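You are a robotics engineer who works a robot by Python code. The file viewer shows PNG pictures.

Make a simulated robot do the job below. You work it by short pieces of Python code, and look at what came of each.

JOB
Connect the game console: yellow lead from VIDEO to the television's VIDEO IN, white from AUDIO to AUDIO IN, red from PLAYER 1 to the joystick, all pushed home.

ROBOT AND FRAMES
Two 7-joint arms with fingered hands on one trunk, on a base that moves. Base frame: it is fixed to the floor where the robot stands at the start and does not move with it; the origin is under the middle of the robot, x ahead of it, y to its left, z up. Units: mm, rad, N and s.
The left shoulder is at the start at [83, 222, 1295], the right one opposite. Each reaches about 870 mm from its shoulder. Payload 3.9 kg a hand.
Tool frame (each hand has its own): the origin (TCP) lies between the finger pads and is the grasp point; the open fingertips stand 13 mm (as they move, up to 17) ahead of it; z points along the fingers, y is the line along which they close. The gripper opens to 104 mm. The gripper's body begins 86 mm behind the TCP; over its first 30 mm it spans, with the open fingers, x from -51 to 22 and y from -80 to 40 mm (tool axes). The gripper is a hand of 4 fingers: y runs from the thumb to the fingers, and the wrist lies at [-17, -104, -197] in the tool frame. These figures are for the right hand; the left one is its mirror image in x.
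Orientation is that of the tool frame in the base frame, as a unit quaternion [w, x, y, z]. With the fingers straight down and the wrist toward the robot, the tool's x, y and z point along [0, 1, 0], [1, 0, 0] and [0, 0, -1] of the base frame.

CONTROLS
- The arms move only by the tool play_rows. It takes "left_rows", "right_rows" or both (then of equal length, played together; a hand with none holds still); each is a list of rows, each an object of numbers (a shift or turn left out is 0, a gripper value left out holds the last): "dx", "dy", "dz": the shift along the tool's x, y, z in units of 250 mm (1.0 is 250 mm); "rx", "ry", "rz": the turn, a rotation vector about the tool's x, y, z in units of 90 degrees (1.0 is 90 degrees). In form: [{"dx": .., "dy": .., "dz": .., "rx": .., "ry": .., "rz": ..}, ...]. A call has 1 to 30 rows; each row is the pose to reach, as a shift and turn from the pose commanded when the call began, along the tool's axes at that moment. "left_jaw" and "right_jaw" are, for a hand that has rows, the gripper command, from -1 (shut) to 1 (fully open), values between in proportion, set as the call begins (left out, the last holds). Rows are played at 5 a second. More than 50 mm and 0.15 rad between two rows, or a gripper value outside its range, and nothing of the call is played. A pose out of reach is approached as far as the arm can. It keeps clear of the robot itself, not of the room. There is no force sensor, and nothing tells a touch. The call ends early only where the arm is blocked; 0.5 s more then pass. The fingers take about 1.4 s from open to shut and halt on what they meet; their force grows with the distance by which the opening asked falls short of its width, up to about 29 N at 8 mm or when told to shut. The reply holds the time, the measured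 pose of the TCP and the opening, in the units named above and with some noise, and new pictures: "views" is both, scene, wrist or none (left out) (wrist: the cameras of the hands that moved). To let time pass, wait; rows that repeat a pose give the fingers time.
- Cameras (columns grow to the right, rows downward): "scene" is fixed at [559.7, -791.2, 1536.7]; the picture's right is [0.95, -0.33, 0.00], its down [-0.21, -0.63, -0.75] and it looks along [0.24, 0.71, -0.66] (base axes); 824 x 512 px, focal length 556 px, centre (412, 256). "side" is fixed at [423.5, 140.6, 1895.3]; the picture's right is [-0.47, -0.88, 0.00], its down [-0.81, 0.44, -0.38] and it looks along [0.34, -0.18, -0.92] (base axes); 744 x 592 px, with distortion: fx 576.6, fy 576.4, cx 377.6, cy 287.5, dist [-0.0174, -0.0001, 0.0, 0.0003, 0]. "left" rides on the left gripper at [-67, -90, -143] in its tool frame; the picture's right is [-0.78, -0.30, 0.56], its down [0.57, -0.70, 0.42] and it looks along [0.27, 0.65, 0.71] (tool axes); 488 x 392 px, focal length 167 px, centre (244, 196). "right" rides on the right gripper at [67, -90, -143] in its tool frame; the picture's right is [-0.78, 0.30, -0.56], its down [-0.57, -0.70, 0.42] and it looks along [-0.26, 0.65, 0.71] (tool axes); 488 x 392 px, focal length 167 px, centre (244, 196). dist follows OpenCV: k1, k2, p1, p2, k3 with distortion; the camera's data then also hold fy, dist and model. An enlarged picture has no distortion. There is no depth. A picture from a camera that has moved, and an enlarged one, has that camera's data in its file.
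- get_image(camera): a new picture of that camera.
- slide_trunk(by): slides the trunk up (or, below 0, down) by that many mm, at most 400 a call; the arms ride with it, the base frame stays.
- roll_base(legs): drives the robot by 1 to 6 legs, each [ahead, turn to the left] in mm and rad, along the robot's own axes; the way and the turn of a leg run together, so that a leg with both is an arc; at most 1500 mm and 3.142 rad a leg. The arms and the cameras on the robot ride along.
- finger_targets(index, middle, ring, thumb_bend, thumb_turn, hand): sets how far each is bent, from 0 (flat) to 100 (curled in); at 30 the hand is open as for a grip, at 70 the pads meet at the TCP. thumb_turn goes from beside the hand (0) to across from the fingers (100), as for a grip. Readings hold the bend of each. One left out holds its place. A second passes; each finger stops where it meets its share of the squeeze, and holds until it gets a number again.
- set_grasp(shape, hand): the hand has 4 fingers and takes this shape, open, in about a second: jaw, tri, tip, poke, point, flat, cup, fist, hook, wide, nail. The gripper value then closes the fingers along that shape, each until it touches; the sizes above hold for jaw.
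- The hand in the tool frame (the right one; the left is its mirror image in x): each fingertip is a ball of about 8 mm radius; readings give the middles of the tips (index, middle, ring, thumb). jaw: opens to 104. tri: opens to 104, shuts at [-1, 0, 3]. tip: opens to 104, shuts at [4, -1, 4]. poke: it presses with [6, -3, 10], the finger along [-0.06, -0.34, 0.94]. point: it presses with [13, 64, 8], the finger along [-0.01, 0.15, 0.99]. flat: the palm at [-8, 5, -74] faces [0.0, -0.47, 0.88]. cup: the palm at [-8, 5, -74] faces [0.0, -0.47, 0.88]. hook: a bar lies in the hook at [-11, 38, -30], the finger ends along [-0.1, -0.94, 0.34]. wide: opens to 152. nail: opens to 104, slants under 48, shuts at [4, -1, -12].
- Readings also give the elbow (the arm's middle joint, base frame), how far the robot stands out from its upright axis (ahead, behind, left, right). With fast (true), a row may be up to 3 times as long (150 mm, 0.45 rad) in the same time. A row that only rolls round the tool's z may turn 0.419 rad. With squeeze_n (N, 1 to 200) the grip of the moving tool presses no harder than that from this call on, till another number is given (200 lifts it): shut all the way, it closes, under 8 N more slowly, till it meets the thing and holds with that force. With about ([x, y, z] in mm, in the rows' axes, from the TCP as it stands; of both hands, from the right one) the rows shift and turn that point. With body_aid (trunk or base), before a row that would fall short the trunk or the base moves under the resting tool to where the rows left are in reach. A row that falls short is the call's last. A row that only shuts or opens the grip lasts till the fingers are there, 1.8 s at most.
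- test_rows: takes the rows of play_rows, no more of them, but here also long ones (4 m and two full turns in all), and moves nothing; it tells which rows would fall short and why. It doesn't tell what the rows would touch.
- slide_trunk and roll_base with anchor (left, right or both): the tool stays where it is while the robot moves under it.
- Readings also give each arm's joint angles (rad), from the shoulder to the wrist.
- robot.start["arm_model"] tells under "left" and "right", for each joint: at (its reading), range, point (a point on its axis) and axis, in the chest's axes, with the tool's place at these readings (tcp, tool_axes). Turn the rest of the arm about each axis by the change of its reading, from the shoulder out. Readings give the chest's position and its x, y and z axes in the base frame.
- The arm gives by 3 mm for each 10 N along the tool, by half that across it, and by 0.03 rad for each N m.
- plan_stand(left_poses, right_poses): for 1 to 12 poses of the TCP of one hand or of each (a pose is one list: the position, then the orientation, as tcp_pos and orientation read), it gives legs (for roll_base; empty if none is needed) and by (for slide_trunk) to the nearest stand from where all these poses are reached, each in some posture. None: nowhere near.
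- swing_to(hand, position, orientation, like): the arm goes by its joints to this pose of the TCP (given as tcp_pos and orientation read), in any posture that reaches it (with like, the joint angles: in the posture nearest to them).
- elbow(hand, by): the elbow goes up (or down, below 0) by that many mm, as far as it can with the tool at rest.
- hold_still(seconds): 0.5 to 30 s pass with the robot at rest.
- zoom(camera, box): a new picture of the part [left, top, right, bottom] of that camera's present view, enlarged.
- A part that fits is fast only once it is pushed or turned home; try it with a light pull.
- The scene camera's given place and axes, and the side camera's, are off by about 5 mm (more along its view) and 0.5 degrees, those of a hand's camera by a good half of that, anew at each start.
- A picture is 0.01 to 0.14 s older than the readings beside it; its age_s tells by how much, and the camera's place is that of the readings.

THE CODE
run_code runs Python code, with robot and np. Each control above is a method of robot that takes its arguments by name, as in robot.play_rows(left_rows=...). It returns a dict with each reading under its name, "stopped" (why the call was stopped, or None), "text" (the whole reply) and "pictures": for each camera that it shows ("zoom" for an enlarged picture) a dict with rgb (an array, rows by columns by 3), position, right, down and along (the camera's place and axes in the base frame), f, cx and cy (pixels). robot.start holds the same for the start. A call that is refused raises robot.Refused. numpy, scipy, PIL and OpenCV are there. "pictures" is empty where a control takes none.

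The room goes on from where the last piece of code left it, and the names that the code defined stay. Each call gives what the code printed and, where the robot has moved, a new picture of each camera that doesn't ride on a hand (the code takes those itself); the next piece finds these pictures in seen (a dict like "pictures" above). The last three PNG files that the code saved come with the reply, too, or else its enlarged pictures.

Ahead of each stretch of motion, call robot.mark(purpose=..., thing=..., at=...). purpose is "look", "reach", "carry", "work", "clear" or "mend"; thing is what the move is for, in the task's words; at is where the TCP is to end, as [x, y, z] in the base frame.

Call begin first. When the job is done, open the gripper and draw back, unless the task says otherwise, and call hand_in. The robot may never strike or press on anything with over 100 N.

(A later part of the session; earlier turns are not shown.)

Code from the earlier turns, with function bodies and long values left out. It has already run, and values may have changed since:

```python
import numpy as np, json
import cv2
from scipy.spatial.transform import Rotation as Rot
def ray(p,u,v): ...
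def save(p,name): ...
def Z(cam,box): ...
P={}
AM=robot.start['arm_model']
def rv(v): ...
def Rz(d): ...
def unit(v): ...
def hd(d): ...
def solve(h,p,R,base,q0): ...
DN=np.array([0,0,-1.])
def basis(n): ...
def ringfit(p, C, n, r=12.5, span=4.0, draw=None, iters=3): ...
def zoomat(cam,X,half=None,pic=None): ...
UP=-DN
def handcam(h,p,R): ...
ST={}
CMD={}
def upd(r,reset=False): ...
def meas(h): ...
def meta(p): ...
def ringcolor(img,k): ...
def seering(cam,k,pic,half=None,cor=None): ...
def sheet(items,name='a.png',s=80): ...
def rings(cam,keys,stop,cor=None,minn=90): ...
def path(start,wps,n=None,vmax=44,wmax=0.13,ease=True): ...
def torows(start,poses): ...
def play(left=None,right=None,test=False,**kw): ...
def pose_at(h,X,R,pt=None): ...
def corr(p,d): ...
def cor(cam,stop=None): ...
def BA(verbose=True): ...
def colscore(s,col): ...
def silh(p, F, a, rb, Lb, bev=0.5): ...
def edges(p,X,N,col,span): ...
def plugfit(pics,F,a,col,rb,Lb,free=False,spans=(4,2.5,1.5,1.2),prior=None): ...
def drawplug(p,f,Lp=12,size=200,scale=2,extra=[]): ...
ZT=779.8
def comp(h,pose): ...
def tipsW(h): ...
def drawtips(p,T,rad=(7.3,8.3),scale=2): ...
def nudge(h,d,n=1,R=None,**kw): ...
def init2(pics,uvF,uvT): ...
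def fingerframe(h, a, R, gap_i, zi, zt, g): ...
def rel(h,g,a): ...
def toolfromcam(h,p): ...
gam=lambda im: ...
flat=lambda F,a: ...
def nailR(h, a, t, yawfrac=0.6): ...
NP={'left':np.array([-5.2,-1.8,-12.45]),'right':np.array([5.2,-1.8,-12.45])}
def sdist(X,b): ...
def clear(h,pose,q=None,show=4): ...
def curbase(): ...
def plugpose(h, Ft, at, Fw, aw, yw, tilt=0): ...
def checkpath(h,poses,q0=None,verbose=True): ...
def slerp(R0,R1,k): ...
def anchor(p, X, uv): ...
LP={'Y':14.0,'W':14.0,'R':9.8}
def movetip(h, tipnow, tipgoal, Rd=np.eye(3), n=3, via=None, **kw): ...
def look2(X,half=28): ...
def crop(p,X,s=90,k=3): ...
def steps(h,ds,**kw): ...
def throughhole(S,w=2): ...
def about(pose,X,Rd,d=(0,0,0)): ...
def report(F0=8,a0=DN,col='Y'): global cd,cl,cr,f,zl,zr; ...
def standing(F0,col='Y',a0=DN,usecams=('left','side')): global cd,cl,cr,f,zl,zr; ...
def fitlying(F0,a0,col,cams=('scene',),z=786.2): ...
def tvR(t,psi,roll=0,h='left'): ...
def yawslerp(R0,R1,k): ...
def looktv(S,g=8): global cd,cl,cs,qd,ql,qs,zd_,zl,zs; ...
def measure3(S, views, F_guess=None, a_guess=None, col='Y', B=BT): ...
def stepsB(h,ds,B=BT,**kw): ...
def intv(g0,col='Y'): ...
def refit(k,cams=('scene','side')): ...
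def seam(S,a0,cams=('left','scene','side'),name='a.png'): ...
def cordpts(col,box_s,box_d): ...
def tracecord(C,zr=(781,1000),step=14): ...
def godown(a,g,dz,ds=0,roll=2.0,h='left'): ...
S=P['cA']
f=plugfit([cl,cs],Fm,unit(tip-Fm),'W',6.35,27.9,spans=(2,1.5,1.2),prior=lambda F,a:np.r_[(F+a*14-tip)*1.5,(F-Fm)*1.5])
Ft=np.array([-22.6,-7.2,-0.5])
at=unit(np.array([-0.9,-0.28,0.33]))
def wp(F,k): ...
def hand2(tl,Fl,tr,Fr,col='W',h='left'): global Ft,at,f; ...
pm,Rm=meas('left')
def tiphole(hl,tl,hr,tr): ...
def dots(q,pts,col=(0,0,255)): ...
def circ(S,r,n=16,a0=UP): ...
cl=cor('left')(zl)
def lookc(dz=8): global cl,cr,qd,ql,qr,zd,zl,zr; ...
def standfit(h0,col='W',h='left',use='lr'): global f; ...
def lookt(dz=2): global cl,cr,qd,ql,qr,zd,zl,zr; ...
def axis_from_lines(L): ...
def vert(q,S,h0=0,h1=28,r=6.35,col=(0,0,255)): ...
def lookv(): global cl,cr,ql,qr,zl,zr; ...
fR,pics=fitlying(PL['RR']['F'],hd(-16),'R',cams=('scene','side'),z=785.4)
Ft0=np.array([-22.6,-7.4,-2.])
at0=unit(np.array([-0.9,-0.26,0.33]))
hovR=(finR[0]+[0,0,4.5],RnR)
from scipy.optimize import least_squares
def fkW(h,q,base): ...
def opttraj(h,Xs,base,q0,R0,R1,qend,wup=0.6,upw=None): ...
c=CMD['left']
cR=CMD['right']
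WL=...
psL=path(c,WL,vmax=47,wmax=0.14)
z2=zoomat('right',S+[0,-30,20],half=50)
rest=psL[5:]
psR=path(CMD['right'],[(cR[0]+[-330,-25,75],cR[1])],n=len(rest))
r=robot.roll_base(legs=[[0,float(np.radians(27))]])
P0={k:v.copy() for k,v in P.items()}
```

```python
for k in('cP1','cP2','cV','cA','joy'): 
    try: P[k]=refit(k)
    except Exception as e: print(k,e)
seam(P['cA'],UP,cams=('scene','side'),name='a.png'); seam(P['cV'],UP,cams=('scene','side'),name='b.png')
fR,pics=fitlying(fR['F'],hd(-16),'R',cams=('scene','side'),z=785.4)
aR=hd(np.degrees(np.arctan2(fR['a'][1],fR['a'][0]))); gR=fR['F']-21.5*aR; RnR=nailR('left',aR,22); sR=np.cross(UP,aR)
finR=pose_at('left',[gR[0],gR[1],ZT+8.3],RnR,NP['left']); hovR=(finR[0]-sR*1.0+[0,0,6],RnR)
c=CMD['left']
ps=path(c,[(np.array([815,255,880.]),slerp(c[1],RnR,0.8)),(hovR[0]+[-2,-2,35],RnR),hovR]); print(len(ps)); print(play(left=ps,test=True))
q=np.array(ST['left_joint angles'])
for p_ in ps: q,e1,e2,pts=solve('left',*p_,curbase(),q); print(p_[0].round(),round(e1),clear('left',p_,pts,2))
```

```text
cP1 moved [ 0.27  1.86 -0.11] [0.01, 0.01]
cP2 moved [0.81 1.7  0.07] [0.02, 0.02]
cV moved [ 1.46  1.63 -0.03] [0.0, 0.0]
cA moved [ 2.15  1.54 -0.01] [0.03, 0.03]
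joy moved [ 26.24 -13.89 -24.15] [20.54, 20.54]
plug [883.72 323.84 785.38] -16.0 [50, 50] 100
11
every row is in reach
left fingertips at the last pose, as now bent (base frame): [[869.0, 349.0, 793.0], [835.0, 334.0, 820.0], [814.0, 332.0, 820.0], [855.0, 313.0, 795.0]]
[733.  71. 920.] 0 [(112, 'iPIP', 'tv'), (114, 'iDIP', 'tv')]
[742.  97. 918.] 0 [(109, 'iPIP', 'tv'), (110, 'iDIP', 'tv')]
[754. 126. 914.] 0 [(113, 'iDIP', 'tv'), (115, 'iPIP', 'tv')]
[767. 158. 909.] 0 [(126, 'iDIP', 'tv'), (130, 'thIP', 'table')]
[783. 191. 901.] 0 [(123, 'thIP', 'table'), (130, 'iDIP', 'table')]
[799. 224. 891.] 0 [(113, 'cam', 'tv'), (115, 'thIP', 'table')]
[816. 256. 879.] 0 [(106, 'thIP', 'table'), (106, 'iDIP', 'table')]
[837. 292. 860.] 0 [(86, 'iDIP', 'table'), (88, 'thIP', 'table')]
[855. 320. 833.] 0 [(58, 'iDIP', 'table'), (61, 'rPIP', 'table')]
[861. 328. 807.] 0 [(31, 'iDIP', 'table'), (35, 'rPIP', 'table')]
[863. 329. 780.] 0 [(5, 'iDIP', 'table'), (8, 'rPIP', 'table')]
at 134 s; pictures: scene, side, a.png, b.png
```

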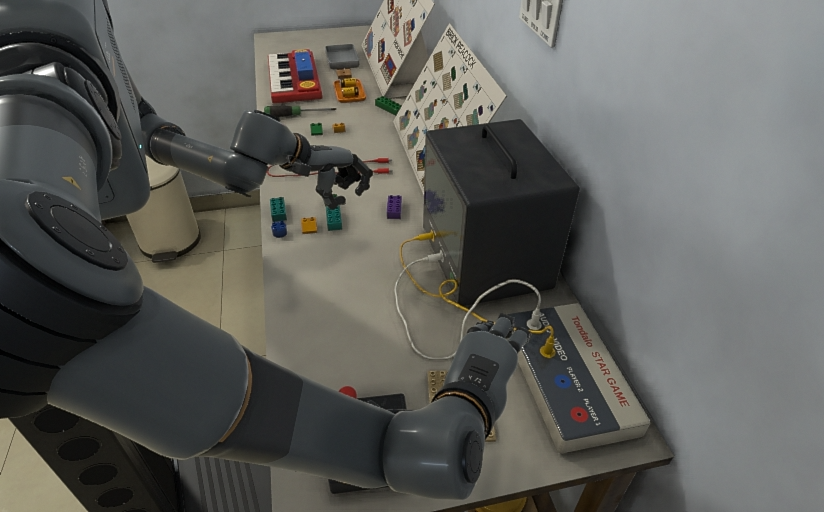

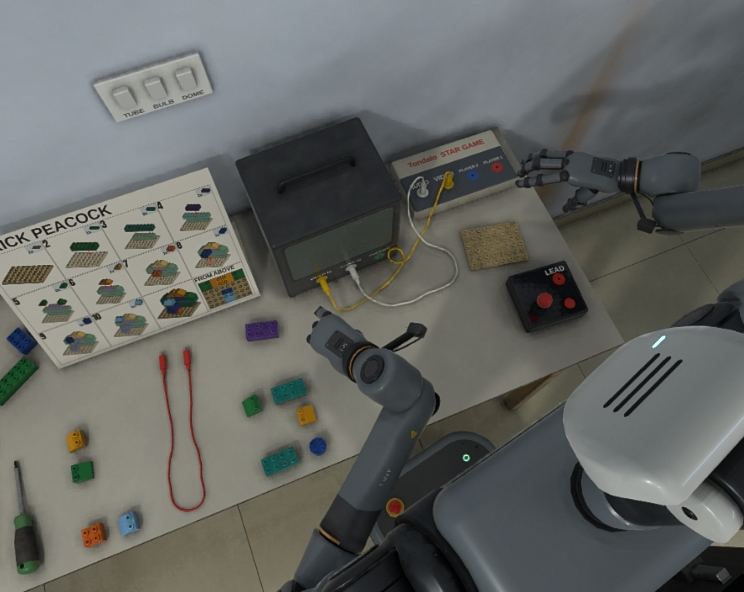

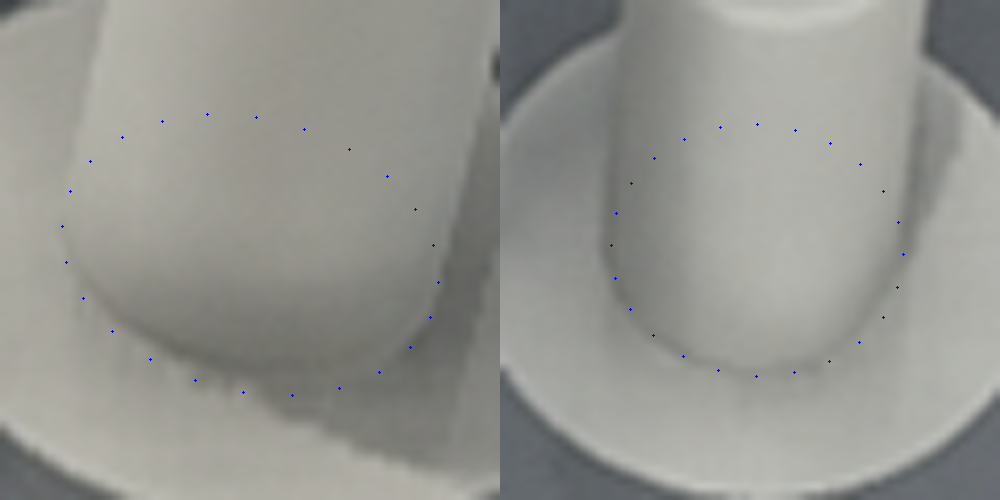

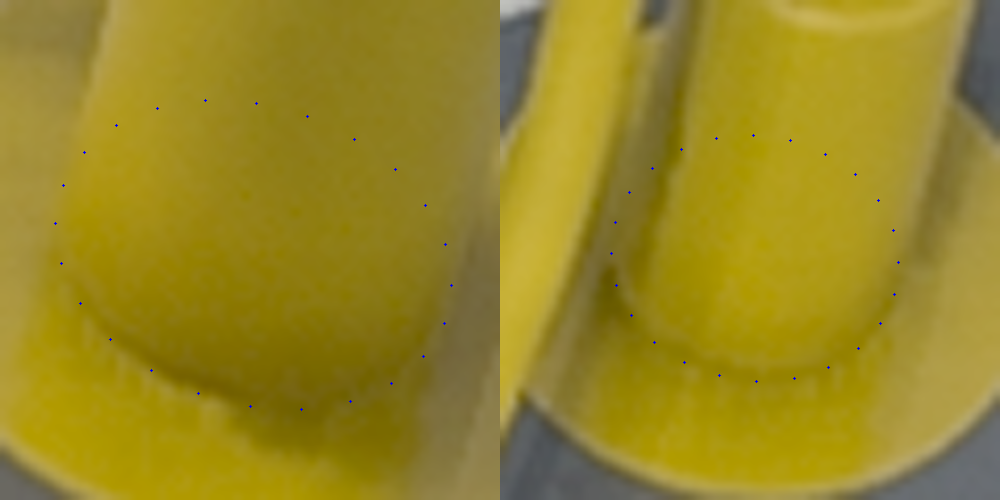

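```python
P['joy']=P0['joy'].copy()
r=play(left=ps,left_jaw=-0.58); rel('left',gR,aR)
zl=zoomat('left',gR,half=50); save(cv2.resize(gam(zl['rgb']),None,fx=1.5,fy=1.5),'b.png')
f2,pics=fitlying(fR['F'],aR,'R',cams=('left',),z=785.4)
pt,Rt=toolfromcam('left',zl); d=pt+Rt@NP['left']-gR-(f2['F']-fR['F']); print('pinch - plug by cam (along,side,up)',d@aR,d@sR,d[2])
zs=zoomat('scene',gR); save(gam(zs['rgb']),'a.png'); zs=zoomat('side',gR); save(gam(zs['rgb']),'c.png')
```

```text
left t 136.5 rows 11 pos [863.3 328.7 779.5] err [ 0.64 -0.53 -1.  ] rot err [-0.16  0.04 -0.12] w 21.5 q [0.182, 0.365, -0.382, 1.312, -0.23, -1.155, 2.026]
index/thumb: along [ 1.54 -2.  ] side [ 18.78 -19.73] up [5.71 8.09]
plug [881.76 325.31 785.4 ] -15.8 [50] 47
pinch - plug by cam (along,side,up) 2.4693926388764327 -1.1040113199896902 8.396109447824188
at 136 s; pictures: scene, side, b.png, a.png, c.png
```

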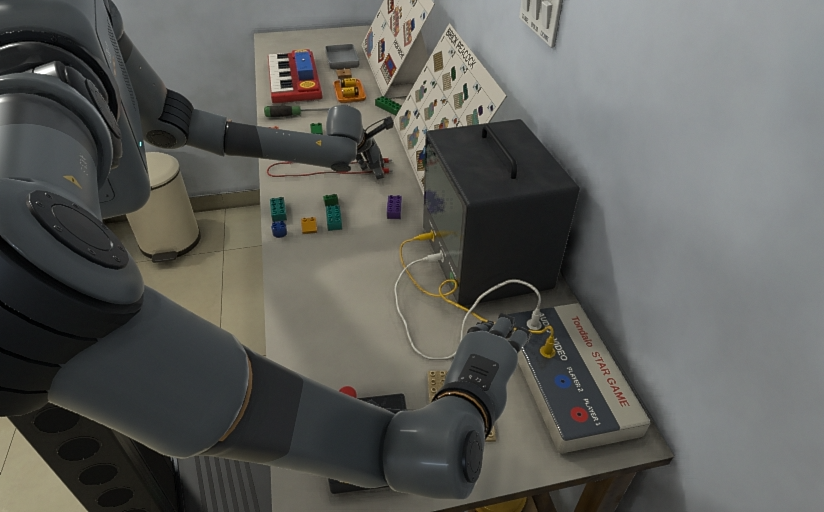

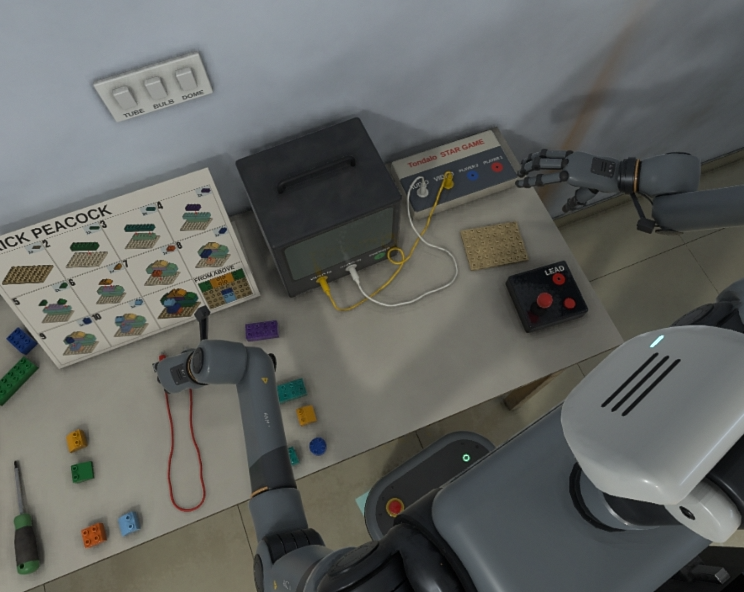

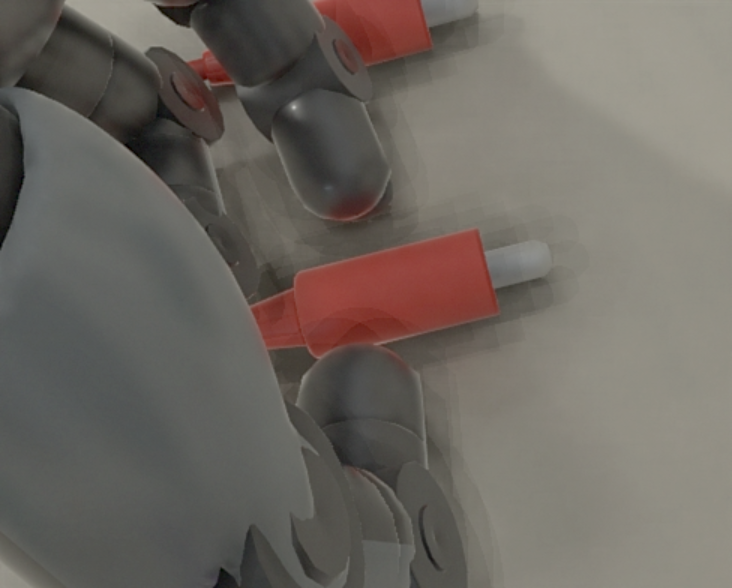

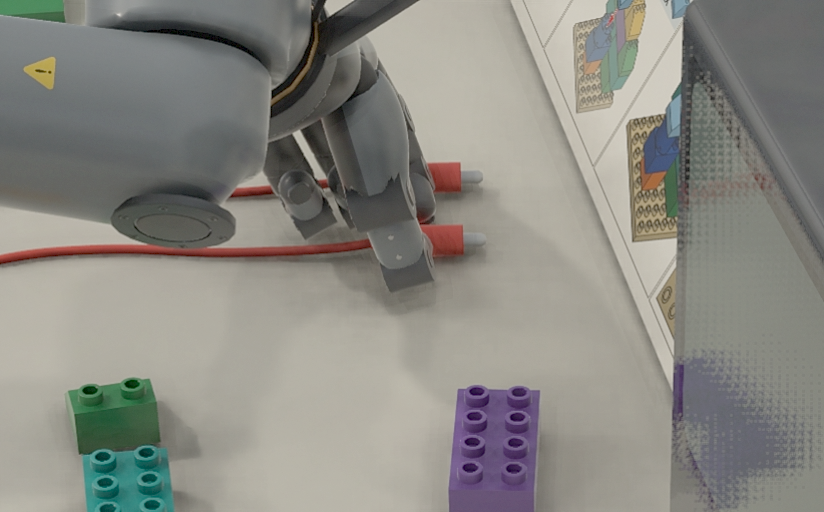

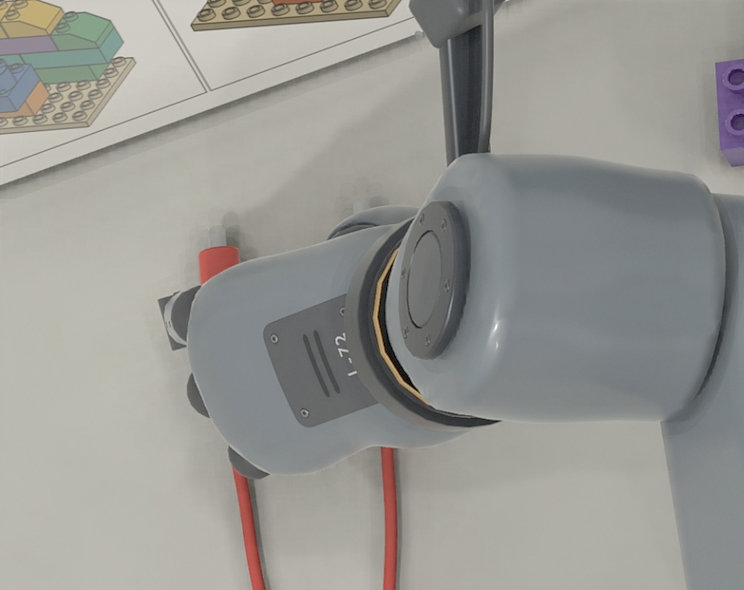

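```python
def godown2(h,a,g,dz,ds=0,da=0,roll=2.0,sq=5):
    c=CMD[h]; s=np.cross(UP,a)*(1 if h=='left' else -1); X=c[0]+c[1]@NP[h]
    Rr=rv(a*np.radians(roll)*np.sign(np.cross(a,s)[2]))
    dn=pose_at(h,X+s*ds+a*da+[0,0,dz],Rr@c[1],NP[h])
    r=play(**{h:path(c,[dn],n=2,ease=False)}); rel(h,g,a)
    r=play(**{h:[dn]},**{h+'_jaw':-1},squeeze_n=sq); rel(h,g,a)
r=godown2('left',aR,gR,-5.8,0.3,-1.0)
zl=zoomat('left',gR,half=50); save(cv2.resize(gam(zl['rgb']),None,fx=1.5,fy=1.5),'b.png')
zs=zoomat('scene',gR); save(gam(zs['rgb']),'a.png')
```

```text
left t 137.3 rows 2 pos [862.9 331.2 775.5] err [0.99 0.95 0.78] rot err [-0.12 -0.09 -0.17] w 21.4 q [0.178, 0.363, -0.4, 1.292, -0.279, -1.138, 2.059]
index/thumb: along [ 0.46 -3.11] side [ 20.64 -17.93] up [2.42 3.39]
left t 138.1 rows 1 pos [862.9 331.1 775.3] err [0.99 0.85 0.58] rot err [-0.12 -0.09 -0.17] w 11.0 q [0.178, 0.363, -0.398, 1.29, -0.278, -1.136, 2.059]
index/thumb: along [ 0.61 -1.93] side [ 12.43 -13.34] up [3.49 2.26]
at 138 s; pictures: scene, side, b.png, a.png
```

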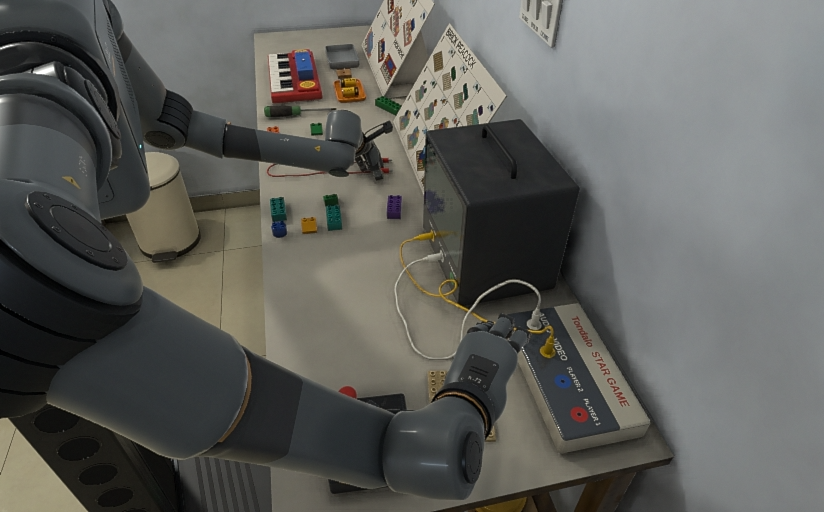

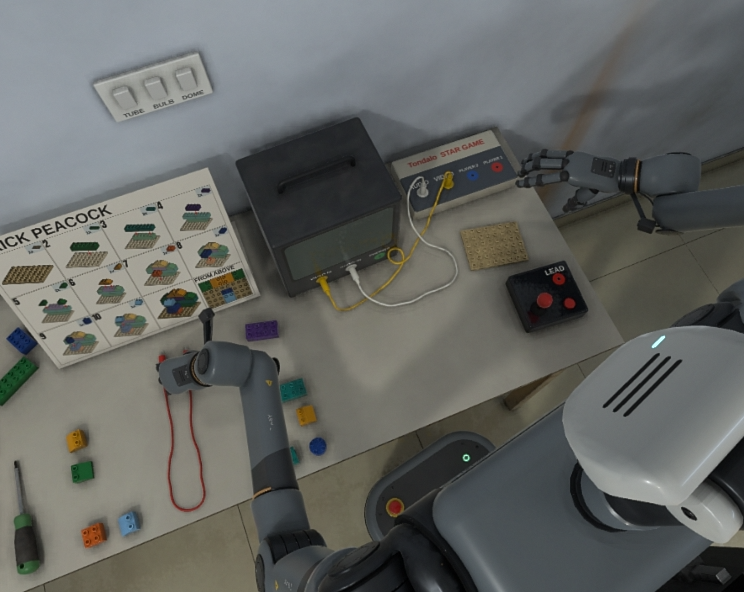

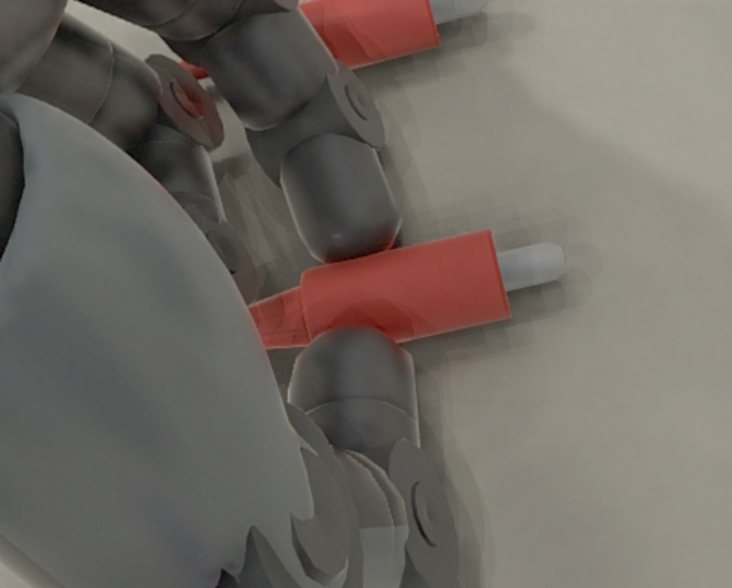

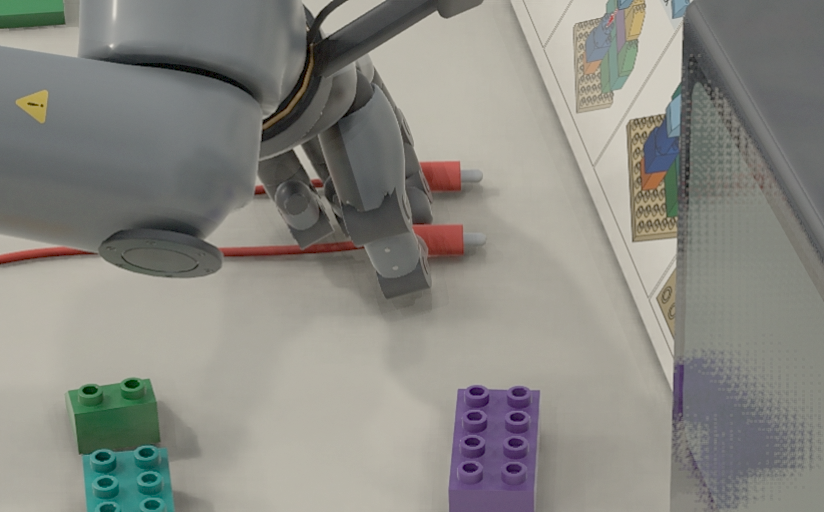

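```python
robot.mark(purpose='carry',thing='red lead over the bricks to PLAYER 1',at=[952,-443,860])
r=steps('left',[[0,0,8],[0,0,16],[0,0,26],[0,0,40]])
def inhand(h,col,cams,Fg=None,ag=None):
    global f,Ft,at,cl
    pm,Rm=meas(h); m_=np.array([1,1,1]) if h=='left' else np.array([-1,1,1])
    F0=pm+Rm@(Ft0*m_ if Fg is None else Fg); a0=Rm@(at0*m_ if ag is None else ag)
    pics=[cor(c_)(zoomat(c_,F0-a0*10,half=41 if c_ in('left','right') else None)) for c_ in cams]; best=None
    for dz in(-4,0,4):
      for da in(-0.15,0.15):
        try: f=plugfit(pics,F0+Rm[:,2]*dz,unit(a0+Rm[:,2]*da),col,6.35,27.9,spans=(5,4,3,2,1.5,1.2))
        except Exception: continue
        if best is None or f['inl']>best['inl']: best=f
    f=best; Ft=Rm.T@(f['F']-pm); at=Rm.T@f['a']; print('F',f['F'],'a',f['a'],f['inl'],f['n'],'tool',Ft,at)
    save(np.hstack([drawplug(p,f,LP[col],size=250,scale=1 if c_ in('left','right') else 3) for p,c_ in zip(pics,cams)]),'a.png')
inhand('left','R',('left','scene','side'))
```

```text
left t 139.4 rows 4 pos [861.4 330.6 815.8] err [-0.51  0.35  1.08] rot err [-0.12 -0.09 -0.17] w 7.5 q [0.157, 0.377, -0.361, 1.429, -0.255, -1.239, 1.99]
F [880.65 321.12 824.67] a [ 0.93 -0.36 -0.02] 51 [40, 21, 6] tool [-21.91  -7.7   -0.  ] [-0.88 -0.25  0.41]
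at 139 s; pictures: scene, side, a.png
```

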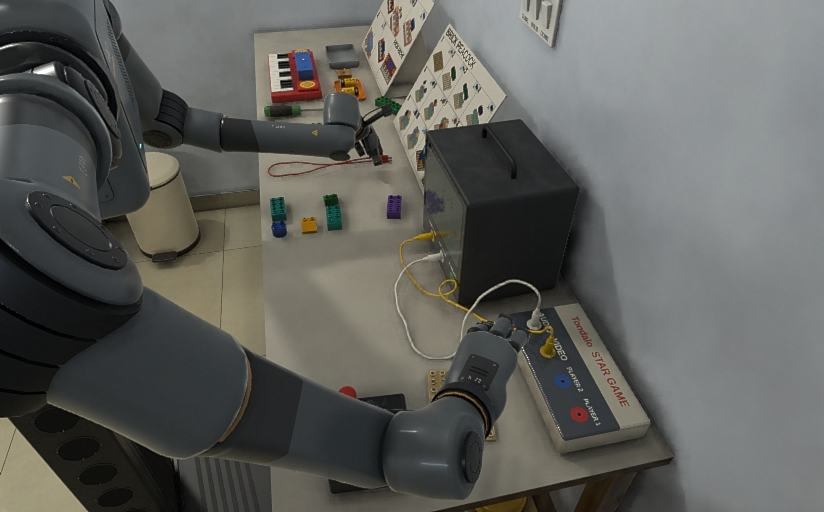

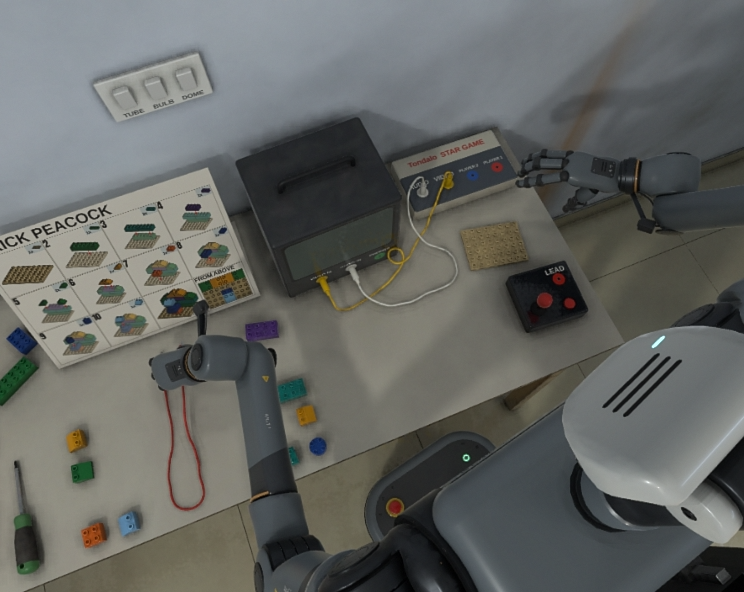

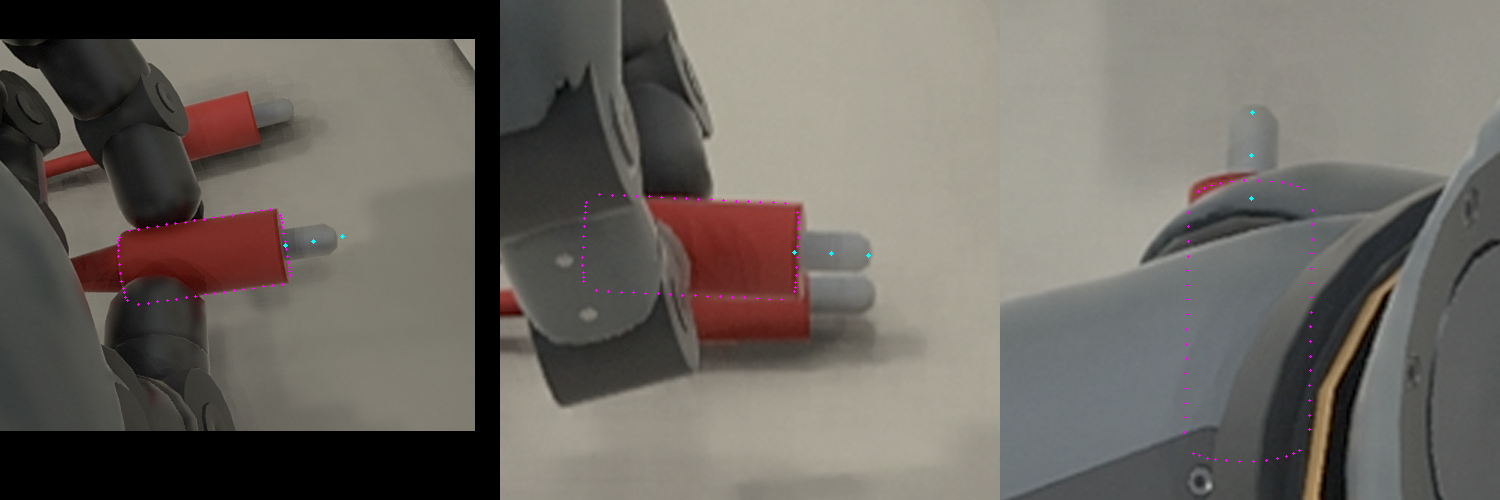

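```python
def opttraj(h,Xs,bases,Q0,R0,R1,upw,wup=0.6,pin=None,nfev=40,cordw=None):
    m=AM[h]; lo,hi=m['_rg'][:,0].copy(),m['_rg'][:,1].copy(); lo[1]=0.2; hi[3]=2.3; lo[3]=0.4; lo[5],hi[5]=-1.55,1.55; lo[0]=-0.7; hi[6]=2.8
    N=len(Xs); pin=at0 if pin is None else pin; cordw=np.zeros(N) if cordw is None else cordw
    from scipy.sparse import lil_matrix
    def res(x):
        Q=x.reshape(N,7); out=[]
        for i,(q,X) in enumerate(zip(Q,Xs)):
            p,R,pts=fkW(h,q,bases[i]); out.append((p+R@NP[h]-X)/8)
            out.append(np.maximum(0,np.r_[lo+0.1-q,q-hi+0.1])*12)
            wr=Rz(bases[i][2]).T@(pts[5]-np.array([*bases[i][:2],0]))
            out.append([wup*upw[i]*(1-(R@pin)[2]),max(0,270-wr[0])/25,cordw[i]*max(0,150-np.linalg.norm((pts[5]-X)[:2]))/25,cordw[i]*max(0,200-np.linalg.norm((pts[3]-X)[:2]))/25])
            if i==0: out.append(Rot.from_matrix(R@R0.T).as_rotvec()*30)
            if i==N-1: out.append(Rot.from_matrix(R@R1.T).as_rotvec()*30)
        out.append(np.diff(Q,axis=0).ravel()*1.5); out.append(np.diff(Q,2,axis=0).ravel()*1.5)
        return np.concatenate(out)
    s=least_squares(res,np.array(Q0).ravel(),max_nfev=nfev); Q=s.x.reshape(N,7); poses=[]
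    for i,(q,X) in enumerate(zip(Q,Xs)):
        p,R,pts=fkW(h,q,bases[i]); poses.append((np.array(X,float)-R@NP[h],R))
        print(np.array(X).round(),'e',round(np.linalg.norm(p+R@NP[h]-X)),q.round(2),'pin',(R@pin).round(1),'fing',R[:,2].round(1),'wr',pts[5].round(),'el',pts[3].round())
    print('cost',s.cost); return poses,Q
c=CMD['left']; b1=curbase(); b2=(b1[0],b1[1],-44.,b1[3]); X0=c[0]+c[1]@NP['left']
XS=np.array([X0,[855,345,1000],[848,365,1200],[842,372,1380],[830,345,1462],[795,215,1462],[755,85,1455],[726,-25,1350],[705,-370,1220],[815,-403,1055],[905,-435,935],[941,-443,880]],float)
bases=[b1]*8+[b2]*4
pcP,RcP=plugpose('left',Ft,at,P['cP1'],DN,hd(-90),4)
Q0=[ST['left_joint angles'],[0.1,0.3,-0.2,1.8,-0.5,-1.3,2.0],[0.4,0.35,0,1.9,-0.8,-1.1,2.2],[0.8,0.4,0,1.8,-1.0,-0.9,2.3],[1.0,0.45,-0.1,1.7,-1.1,-0.8,2.3],[1,0.5,-0.4,1.9,-1.2,-0.9,2.2],[1,0.6,-0.6,2,-1.3,-1,2],[0.9,0.6,-0.9,2.1,-1.3,-1,1.7],[0.7,0.6,-1.0,2,-1.2,-0.9,1.5],[0.7,0.5,-1.1,1.5,-1.1,-0.8,1.3],[0.75,0.45,-1.2,1,-1,-0.7,1.3],[0.8,0.4,-1.3,0.8,-1,-0.7,1.3]]
posesH,QH=opttraj('left',XS,bases,Q0,c[1],RcP,upw=[0,0.3,0.7,1,1,1,1,0.7,0.3,0,0,0],pin=at,cordw=[0,0,1,1,1,1,1,1,1,0,0,0])
```

```text
[862. 329. 828.] e 1 [ 0.15  0.3  -0.29  1.41 -0.32 -1.22  1.93] pin [ 0.9 -0.4 -0. ] fing [ 0.4 -0.1 -0.9] wr [761. 248. 997.] el [ 416.  252. 1021.]
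[ 855.  345. 1000.] e 0 [ 0.09  0.32 -0.25  1.8  -0.6  -1.4   1.98] pin [ 0.9 -0.3  0.2] fing [ 0.6  0.1 -0.8] wr [ 726.  222. 1115.] el [ 397.  259. 1019.]
[ 848.  365. 1200.] e 0 [ 0.2   0.38 -0.18  2.01 -0.81 -1.45  2.03] pin [ 0.8 -0.2  0.5] fing [ 0.8  0.3 -0.4] wr [ 704.  214. 1233.] el [ 431.  279. 1034.]
[ 842.  372. 1380.] e 0 [ 0.45  0.49 -0.11  2.01 -0.94 -1.4   2.07] pin [ 0.6 -0.3  0.7] fing [ 0.9  0.4 -0.1] wr [ 709.  214. 1332.] el [ 498.  304. 1077.]
[ 830.  345. 1462.] e 1 [ 0.59  0.54 -0.14  1.97 -1.06 -1.37  2.07] pin [ 0.6 -0.4  0.7] fing [0.9 0.5 0.1] wr [ 713.  193. 1371.] el [ 530.  312. 1106.]
[ 795.  215. 1462.] e 0 [ 0.58  0.49 -0.4   2.12 -1.26 -1.39  2.03] pin [ 0.5 -0.6  0.6] fing [0.9 0.3 0.3] wr [ 668.   99. 1339.] el [ 530.  295. 1095.]
[ 755.   85. 1455.] e 0 [ 0.62  0.48 -0.67  2.19 -1.42 -1.35  1.96] pin [ 0.3 -0.8  0.5] fing [0.9 0.1 0.3] wr [ 618.   24. 1305.] el [ 539.  283. 1095.]
[ 726.  -25. 1350.] e 1 [ 0.55  0.52 -1.02  2.2  -1.55 -1.3   1.84] pin [ 0.3 -0.9  0.1] fing [ 1.  -0.1  0.2] wr [ 566.  -19. 1212.] el [ 514.  292. 1080.]
[ 705. -370. 1220.] e 1 [ 0.42  0.68 -1.01  2.02 -1.5  -1.33  1.66] pin [-0.2 -0.9 -0.3] fing [ 0.8 -0.6 -0. ] wr [ 569. -241. 1121.] el [ 709.   69. 1083.]
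[ 815. -403. 1055.] e 0 [ 0.44  0.69 -1.04  1.63 -1.33 -1.14  1.48] pin [-0.  -0.7 -0.7] fing [ 0.9 -0.4 -0.2] wr [ 658. -264. 1025.] el [ 712.   68. 1086.]
[ 905. -435.  935.] e 1 [ 0.58  0.59 -1.09  1.21 -1.1  -0.84  1.31] pin [-0.  -0.3 -1. ] fing [ 0.9 -0.2 -0.4] wr [ 744. -302.  975.] el [ 717.   19. 1092.]
[ 941. -443.  880.] e 0 [ 0.67  0.52 -1.14  0.97 -0.93 -0.63  1.11] pin [-0.1  0.  -1. ] fing [ 0.9 -0.1 -0.5] wr [ 788. -320.  960.] el [ 718.  -14. 1100.]
cost 3.249888758186205
at 139 s; pictures: none, as the robot has not moved
```

```python
ps=path(c,posesH[1:5],vmax=42); ps2=path(posesH[4],posesH[5:8],vmax=32)
print(len(ps),len(ps2)); t=play(left=(ps+ps2[::2]+[ps2[-1]])[:30],test=True); print(t)
if t.startswith('every row'):
    r=play(left=ps); print(ST['left_elbow'])
    zs=Z('scene',[300,60,480,220]); save(gam(zs['rgb']),'a.png'); zd=Z('side',[110,280,290,440]); save(gam(zd['rgb']),'b.png')
    zl=zoomat('left',meas('left')[0],half=50); save(gam(zl['rgb']),'c.png')
```

```text
17 16
every row is in reach
left fingertips at the last pose, as now bent (base frame): [[724.0, -24.0, 1361.0], [690.0, -7.0, 1336.0], [686.0, 11.0, 1326.0], [727.0, -25.0, 1336.0]]
left t 143.2 rows 17 pos [ 839.8  351.2 1459.6] err [ 0.25 -3.27 -0.3 ] rot err [-0.    0.12  0.01] w 6.1 q [0.613, 0.682, -0.225, 1.981, -0.969, -1.482, 2.131]
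[523.1, 345.3, 1127.9]
at 146 s; pictures: scene, side, a.png, b.png, c.png
```

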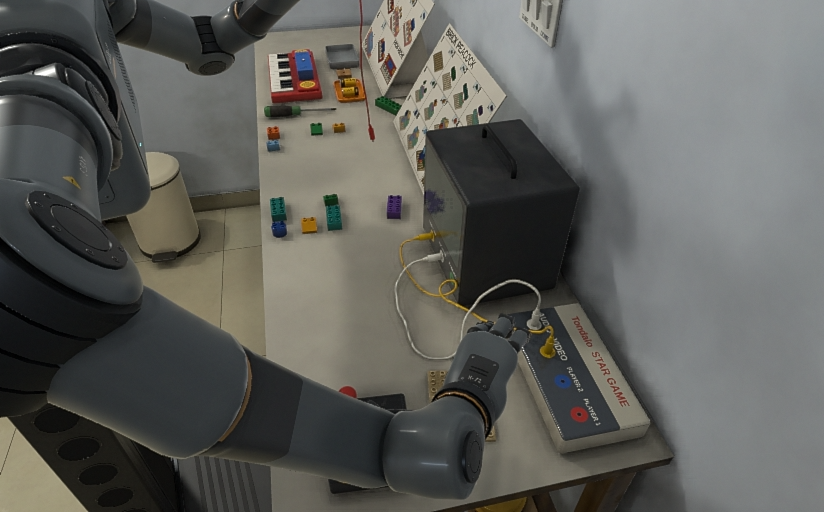

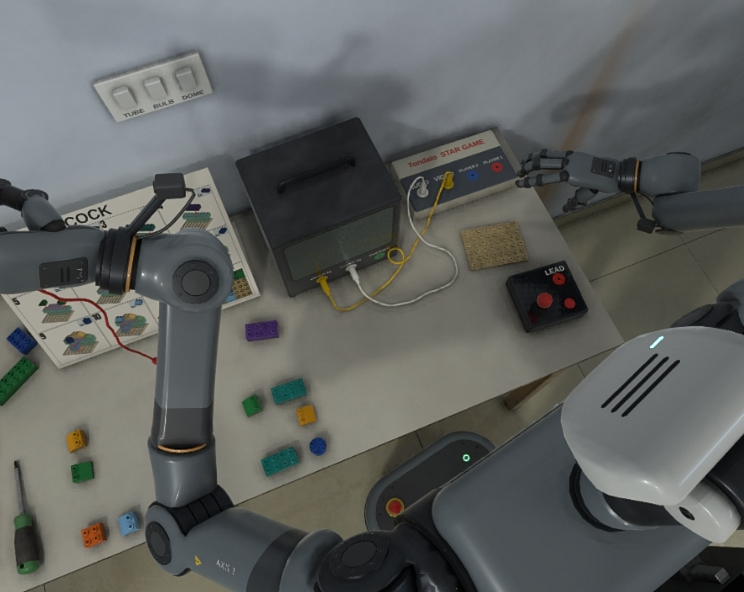

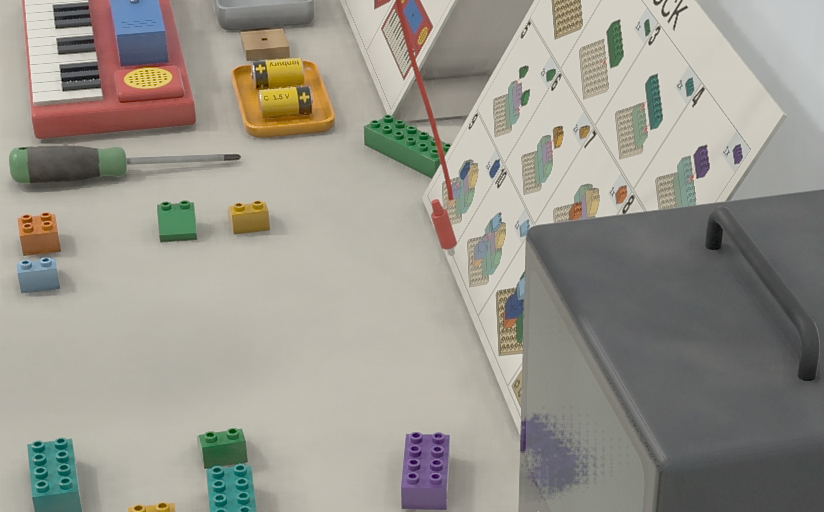

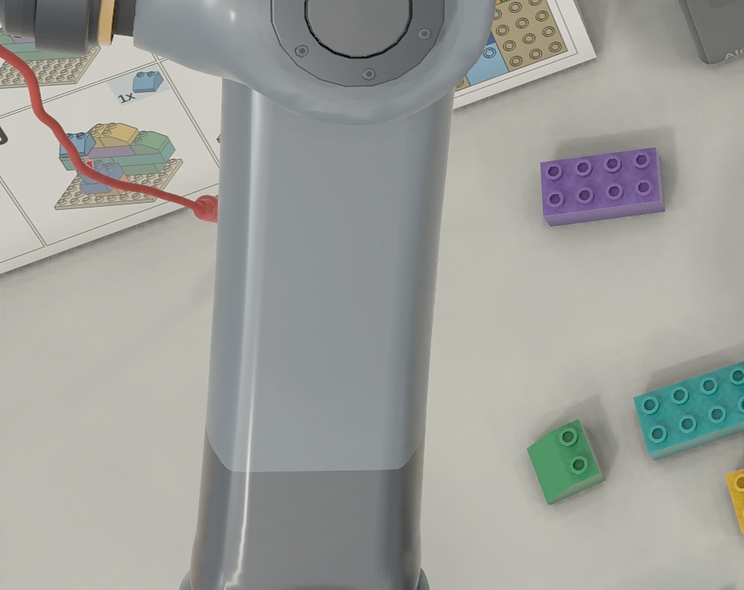

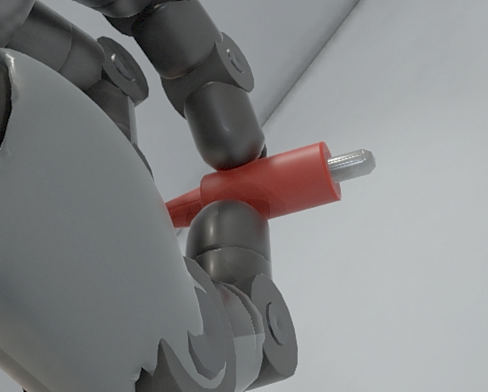

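```python
def inhand1(h,col,Fg,ag):
    global f,Ft,at
    pm,Rm=meas(h); z=zoomat(h,pm+Rm@(Fg-ag*10),half=41); p=cor(h)(z); pt,Rt=toolfromcam(h,z); best=None
    piv=np.array([-3.5,-2.5,-8.5])*([1,1,1] if h=='left' else [-1,1,1])
    for da in(-0.6,-0.3,0,0.3):
        a_=unit(ag+np.array([0,0,da])); F_=piv+a_*21
        try: f=plugfit([p],pt+Rt@F_,Rt@a_,col,6.35,27.9,spans=(5,4,3,2,1.5,1.2),prior=lambda F,a:np.cross(pt+Rt@piv-F,a)*0.3)
        except Exception: continue
        if best is None or f['inl']>best['inl']: best=f
    f=best; Ft=Rt.T@(f['F']-pt); at=Rt.T@f['a']; print('tool',Ft,at,'world a',f['a'],f['inl'],f['n'])
    return drawplug(p,f,LP[col],size=200,scale=1)
im=inhand1('left','R',Ft,at); save(im,'a.png')
ps_=[]
for k in range(4):
    z=cor('scene')(Z('scene',[320,90,430,160])); im=z['rgb'].astype(float); m=(im[...,0]>1.8*im[...,1])&(im[...,0]>70); m[:,:150]=False
    ys,xs=np.nonzero(m); i=ys.argmax(); o,d=ray(z,xs[i],ys[i]); 
    X=o+d*((352-o[1])/d[1]); print(X.round())
print(ST['time'])
```

```text
tool [-22.09  -5.57   1.43] [-0.93 -0.09  0.35] world a [ 0.45 -0.35  0.82] 36 [41]
[971. 352. 783.]
[971. 352. 783.]
[971. 352. 783.]
[971. 352. 783.]
143.2
at 150 s; pictures: a.png
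```

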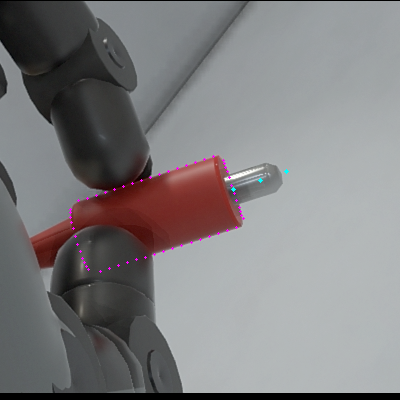

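```python
ims=[]
for k in range(3):
    z=cor('scene')(Z('scene',[335,105,405,150])); im=z['rgb'].astype(float); m=(im[...,0]>1.8*im[...,1])&(im[...,0]>70); m[:,620:]=False
    ys,xs=np.nonzero(m); sel=ys>ys.max()-25; o,d=ray(z,xs[sel].mean(),ys[sel].mean())
    print([(o+d*((y_-o[1])/d[1])).round() for y_ in(350,375)]); ims.append(cv2.resize(gam(z['rgb']),None,fx=0.6,fy=0.6))
save(np.hstack(ims),'a.png')
```

```text
[array([819., 350., 869.]), array([825., 375., 854.])]
[array([819., 350., 869.]), array([825., 375., 854.])]
[array([819., 350., 869.]), array([825., 375., 854.])]
at 150 s; pictures: a.png
```

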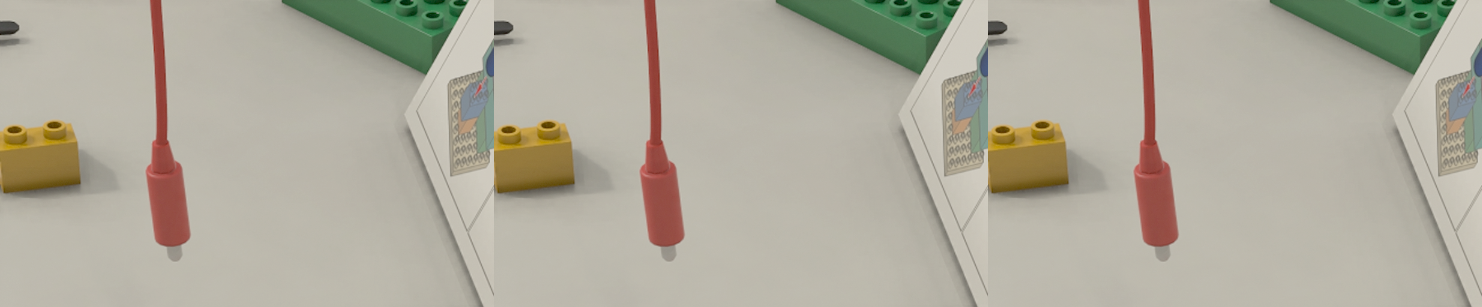

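```python
posesH[7]=(posesH[7][0]+[0,0,-10],posesH[7][1])
ps2=path(CMD['left'],posesH[5:8],vmax=32)
r=play(left=ps2); print(ST['left_elbow'])
zs=Z('scene',[250,180,470,340]); save(gam(zs['rgb']),'a.png')
pm,Rm=meas('left'); zl=zoomat('left',pm,half=50); zd=zoomat('side',pm+Rm@[-10,0,0]); save(np.hstack([cv2.resize(gam(zl['rgb']),(737,592)),gam(zd['rgb'])]),'c.png')
```

```text
left t 153.8 rows 16 pos [ 737.9  -21.9 1343.8] err [-0.81 -1.09  1.3 ] rot err [ 0.18 -0.12  0.02] w 5.4 q [0.665, 0.602, -1.124, 2.199, -1.489, -1.433, 1.869]
[534.0, 307.1, 1106.4]
Traceback (most recent call last):
  File "code144", line 5, in <module>
    pm,Rm=meas('left'); zl=zoomat('left',pm,half=50); zd=zoomat('side',pm+Rm@[-10,0,0]); save(np.hstack([cv2.resize(gam(zl['rgb']),(737,592)),gam(zd['rgb'])]),'c.png')
                                                                                              ~~~~~~~~~^^^^^^^^^^^^^^^^^^^^^^^^^^^^^^^^^^^^^^^^^^^^^^^^^^^^^^^
ValueError: all the input array dimensions except for the concatenation axis must match exactly, but along dimension 0, the array at index 0 has size 592 and the array at index 1 has size 590
at 155 s; pictures: scene, side, a.png
```

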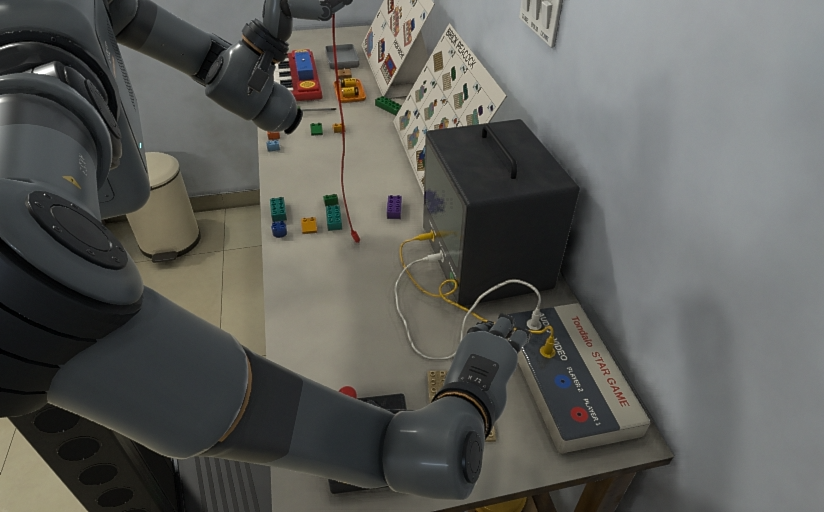

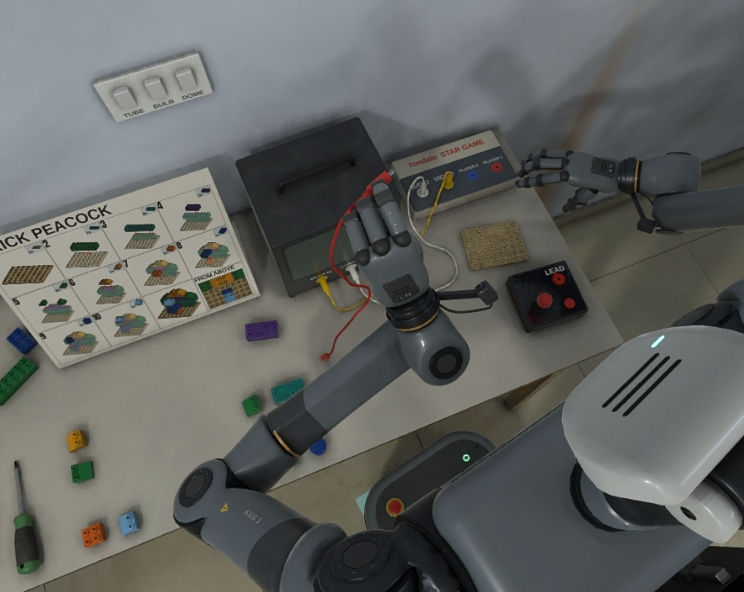

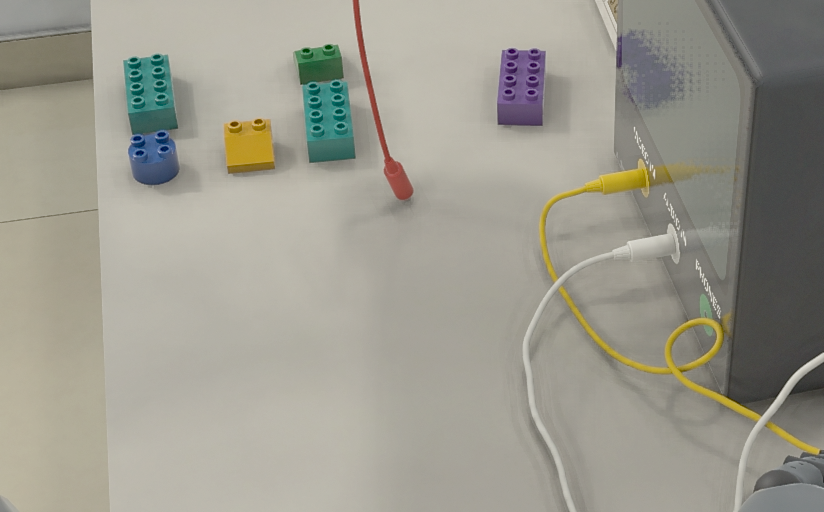

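```python
def hs(ims,H=500): return np.hstack([cv2.resize(i,(int(i.shape[1]*H/i.shape[0]),H),interpolation=cv2.INTER_CUBIC) for i in ims])
a_=unit(np.array([-0.75,-0.2,0.6])); inhand('left','R',('left','side'),np.array([-3.5,-2.5,-8.5])+a_*21,a_)
zs=cor('scene')(zoomat('scene',[745,70,790])); zd=cor('side')(zoomat('side',[745,70,790])); save(hs([gam(zs['rgb']),gam(zd['rgb'])]),'b.png')
```

```text
F [ 739.02  -43.73 1345.42] a [ 0.2  -0.95  0.23] 73 [40, 37] tool [-20.79  -5.88   3.66] [-0.93 -0.13  0.34]
at 155 s; pictures: a.png, b.png
```

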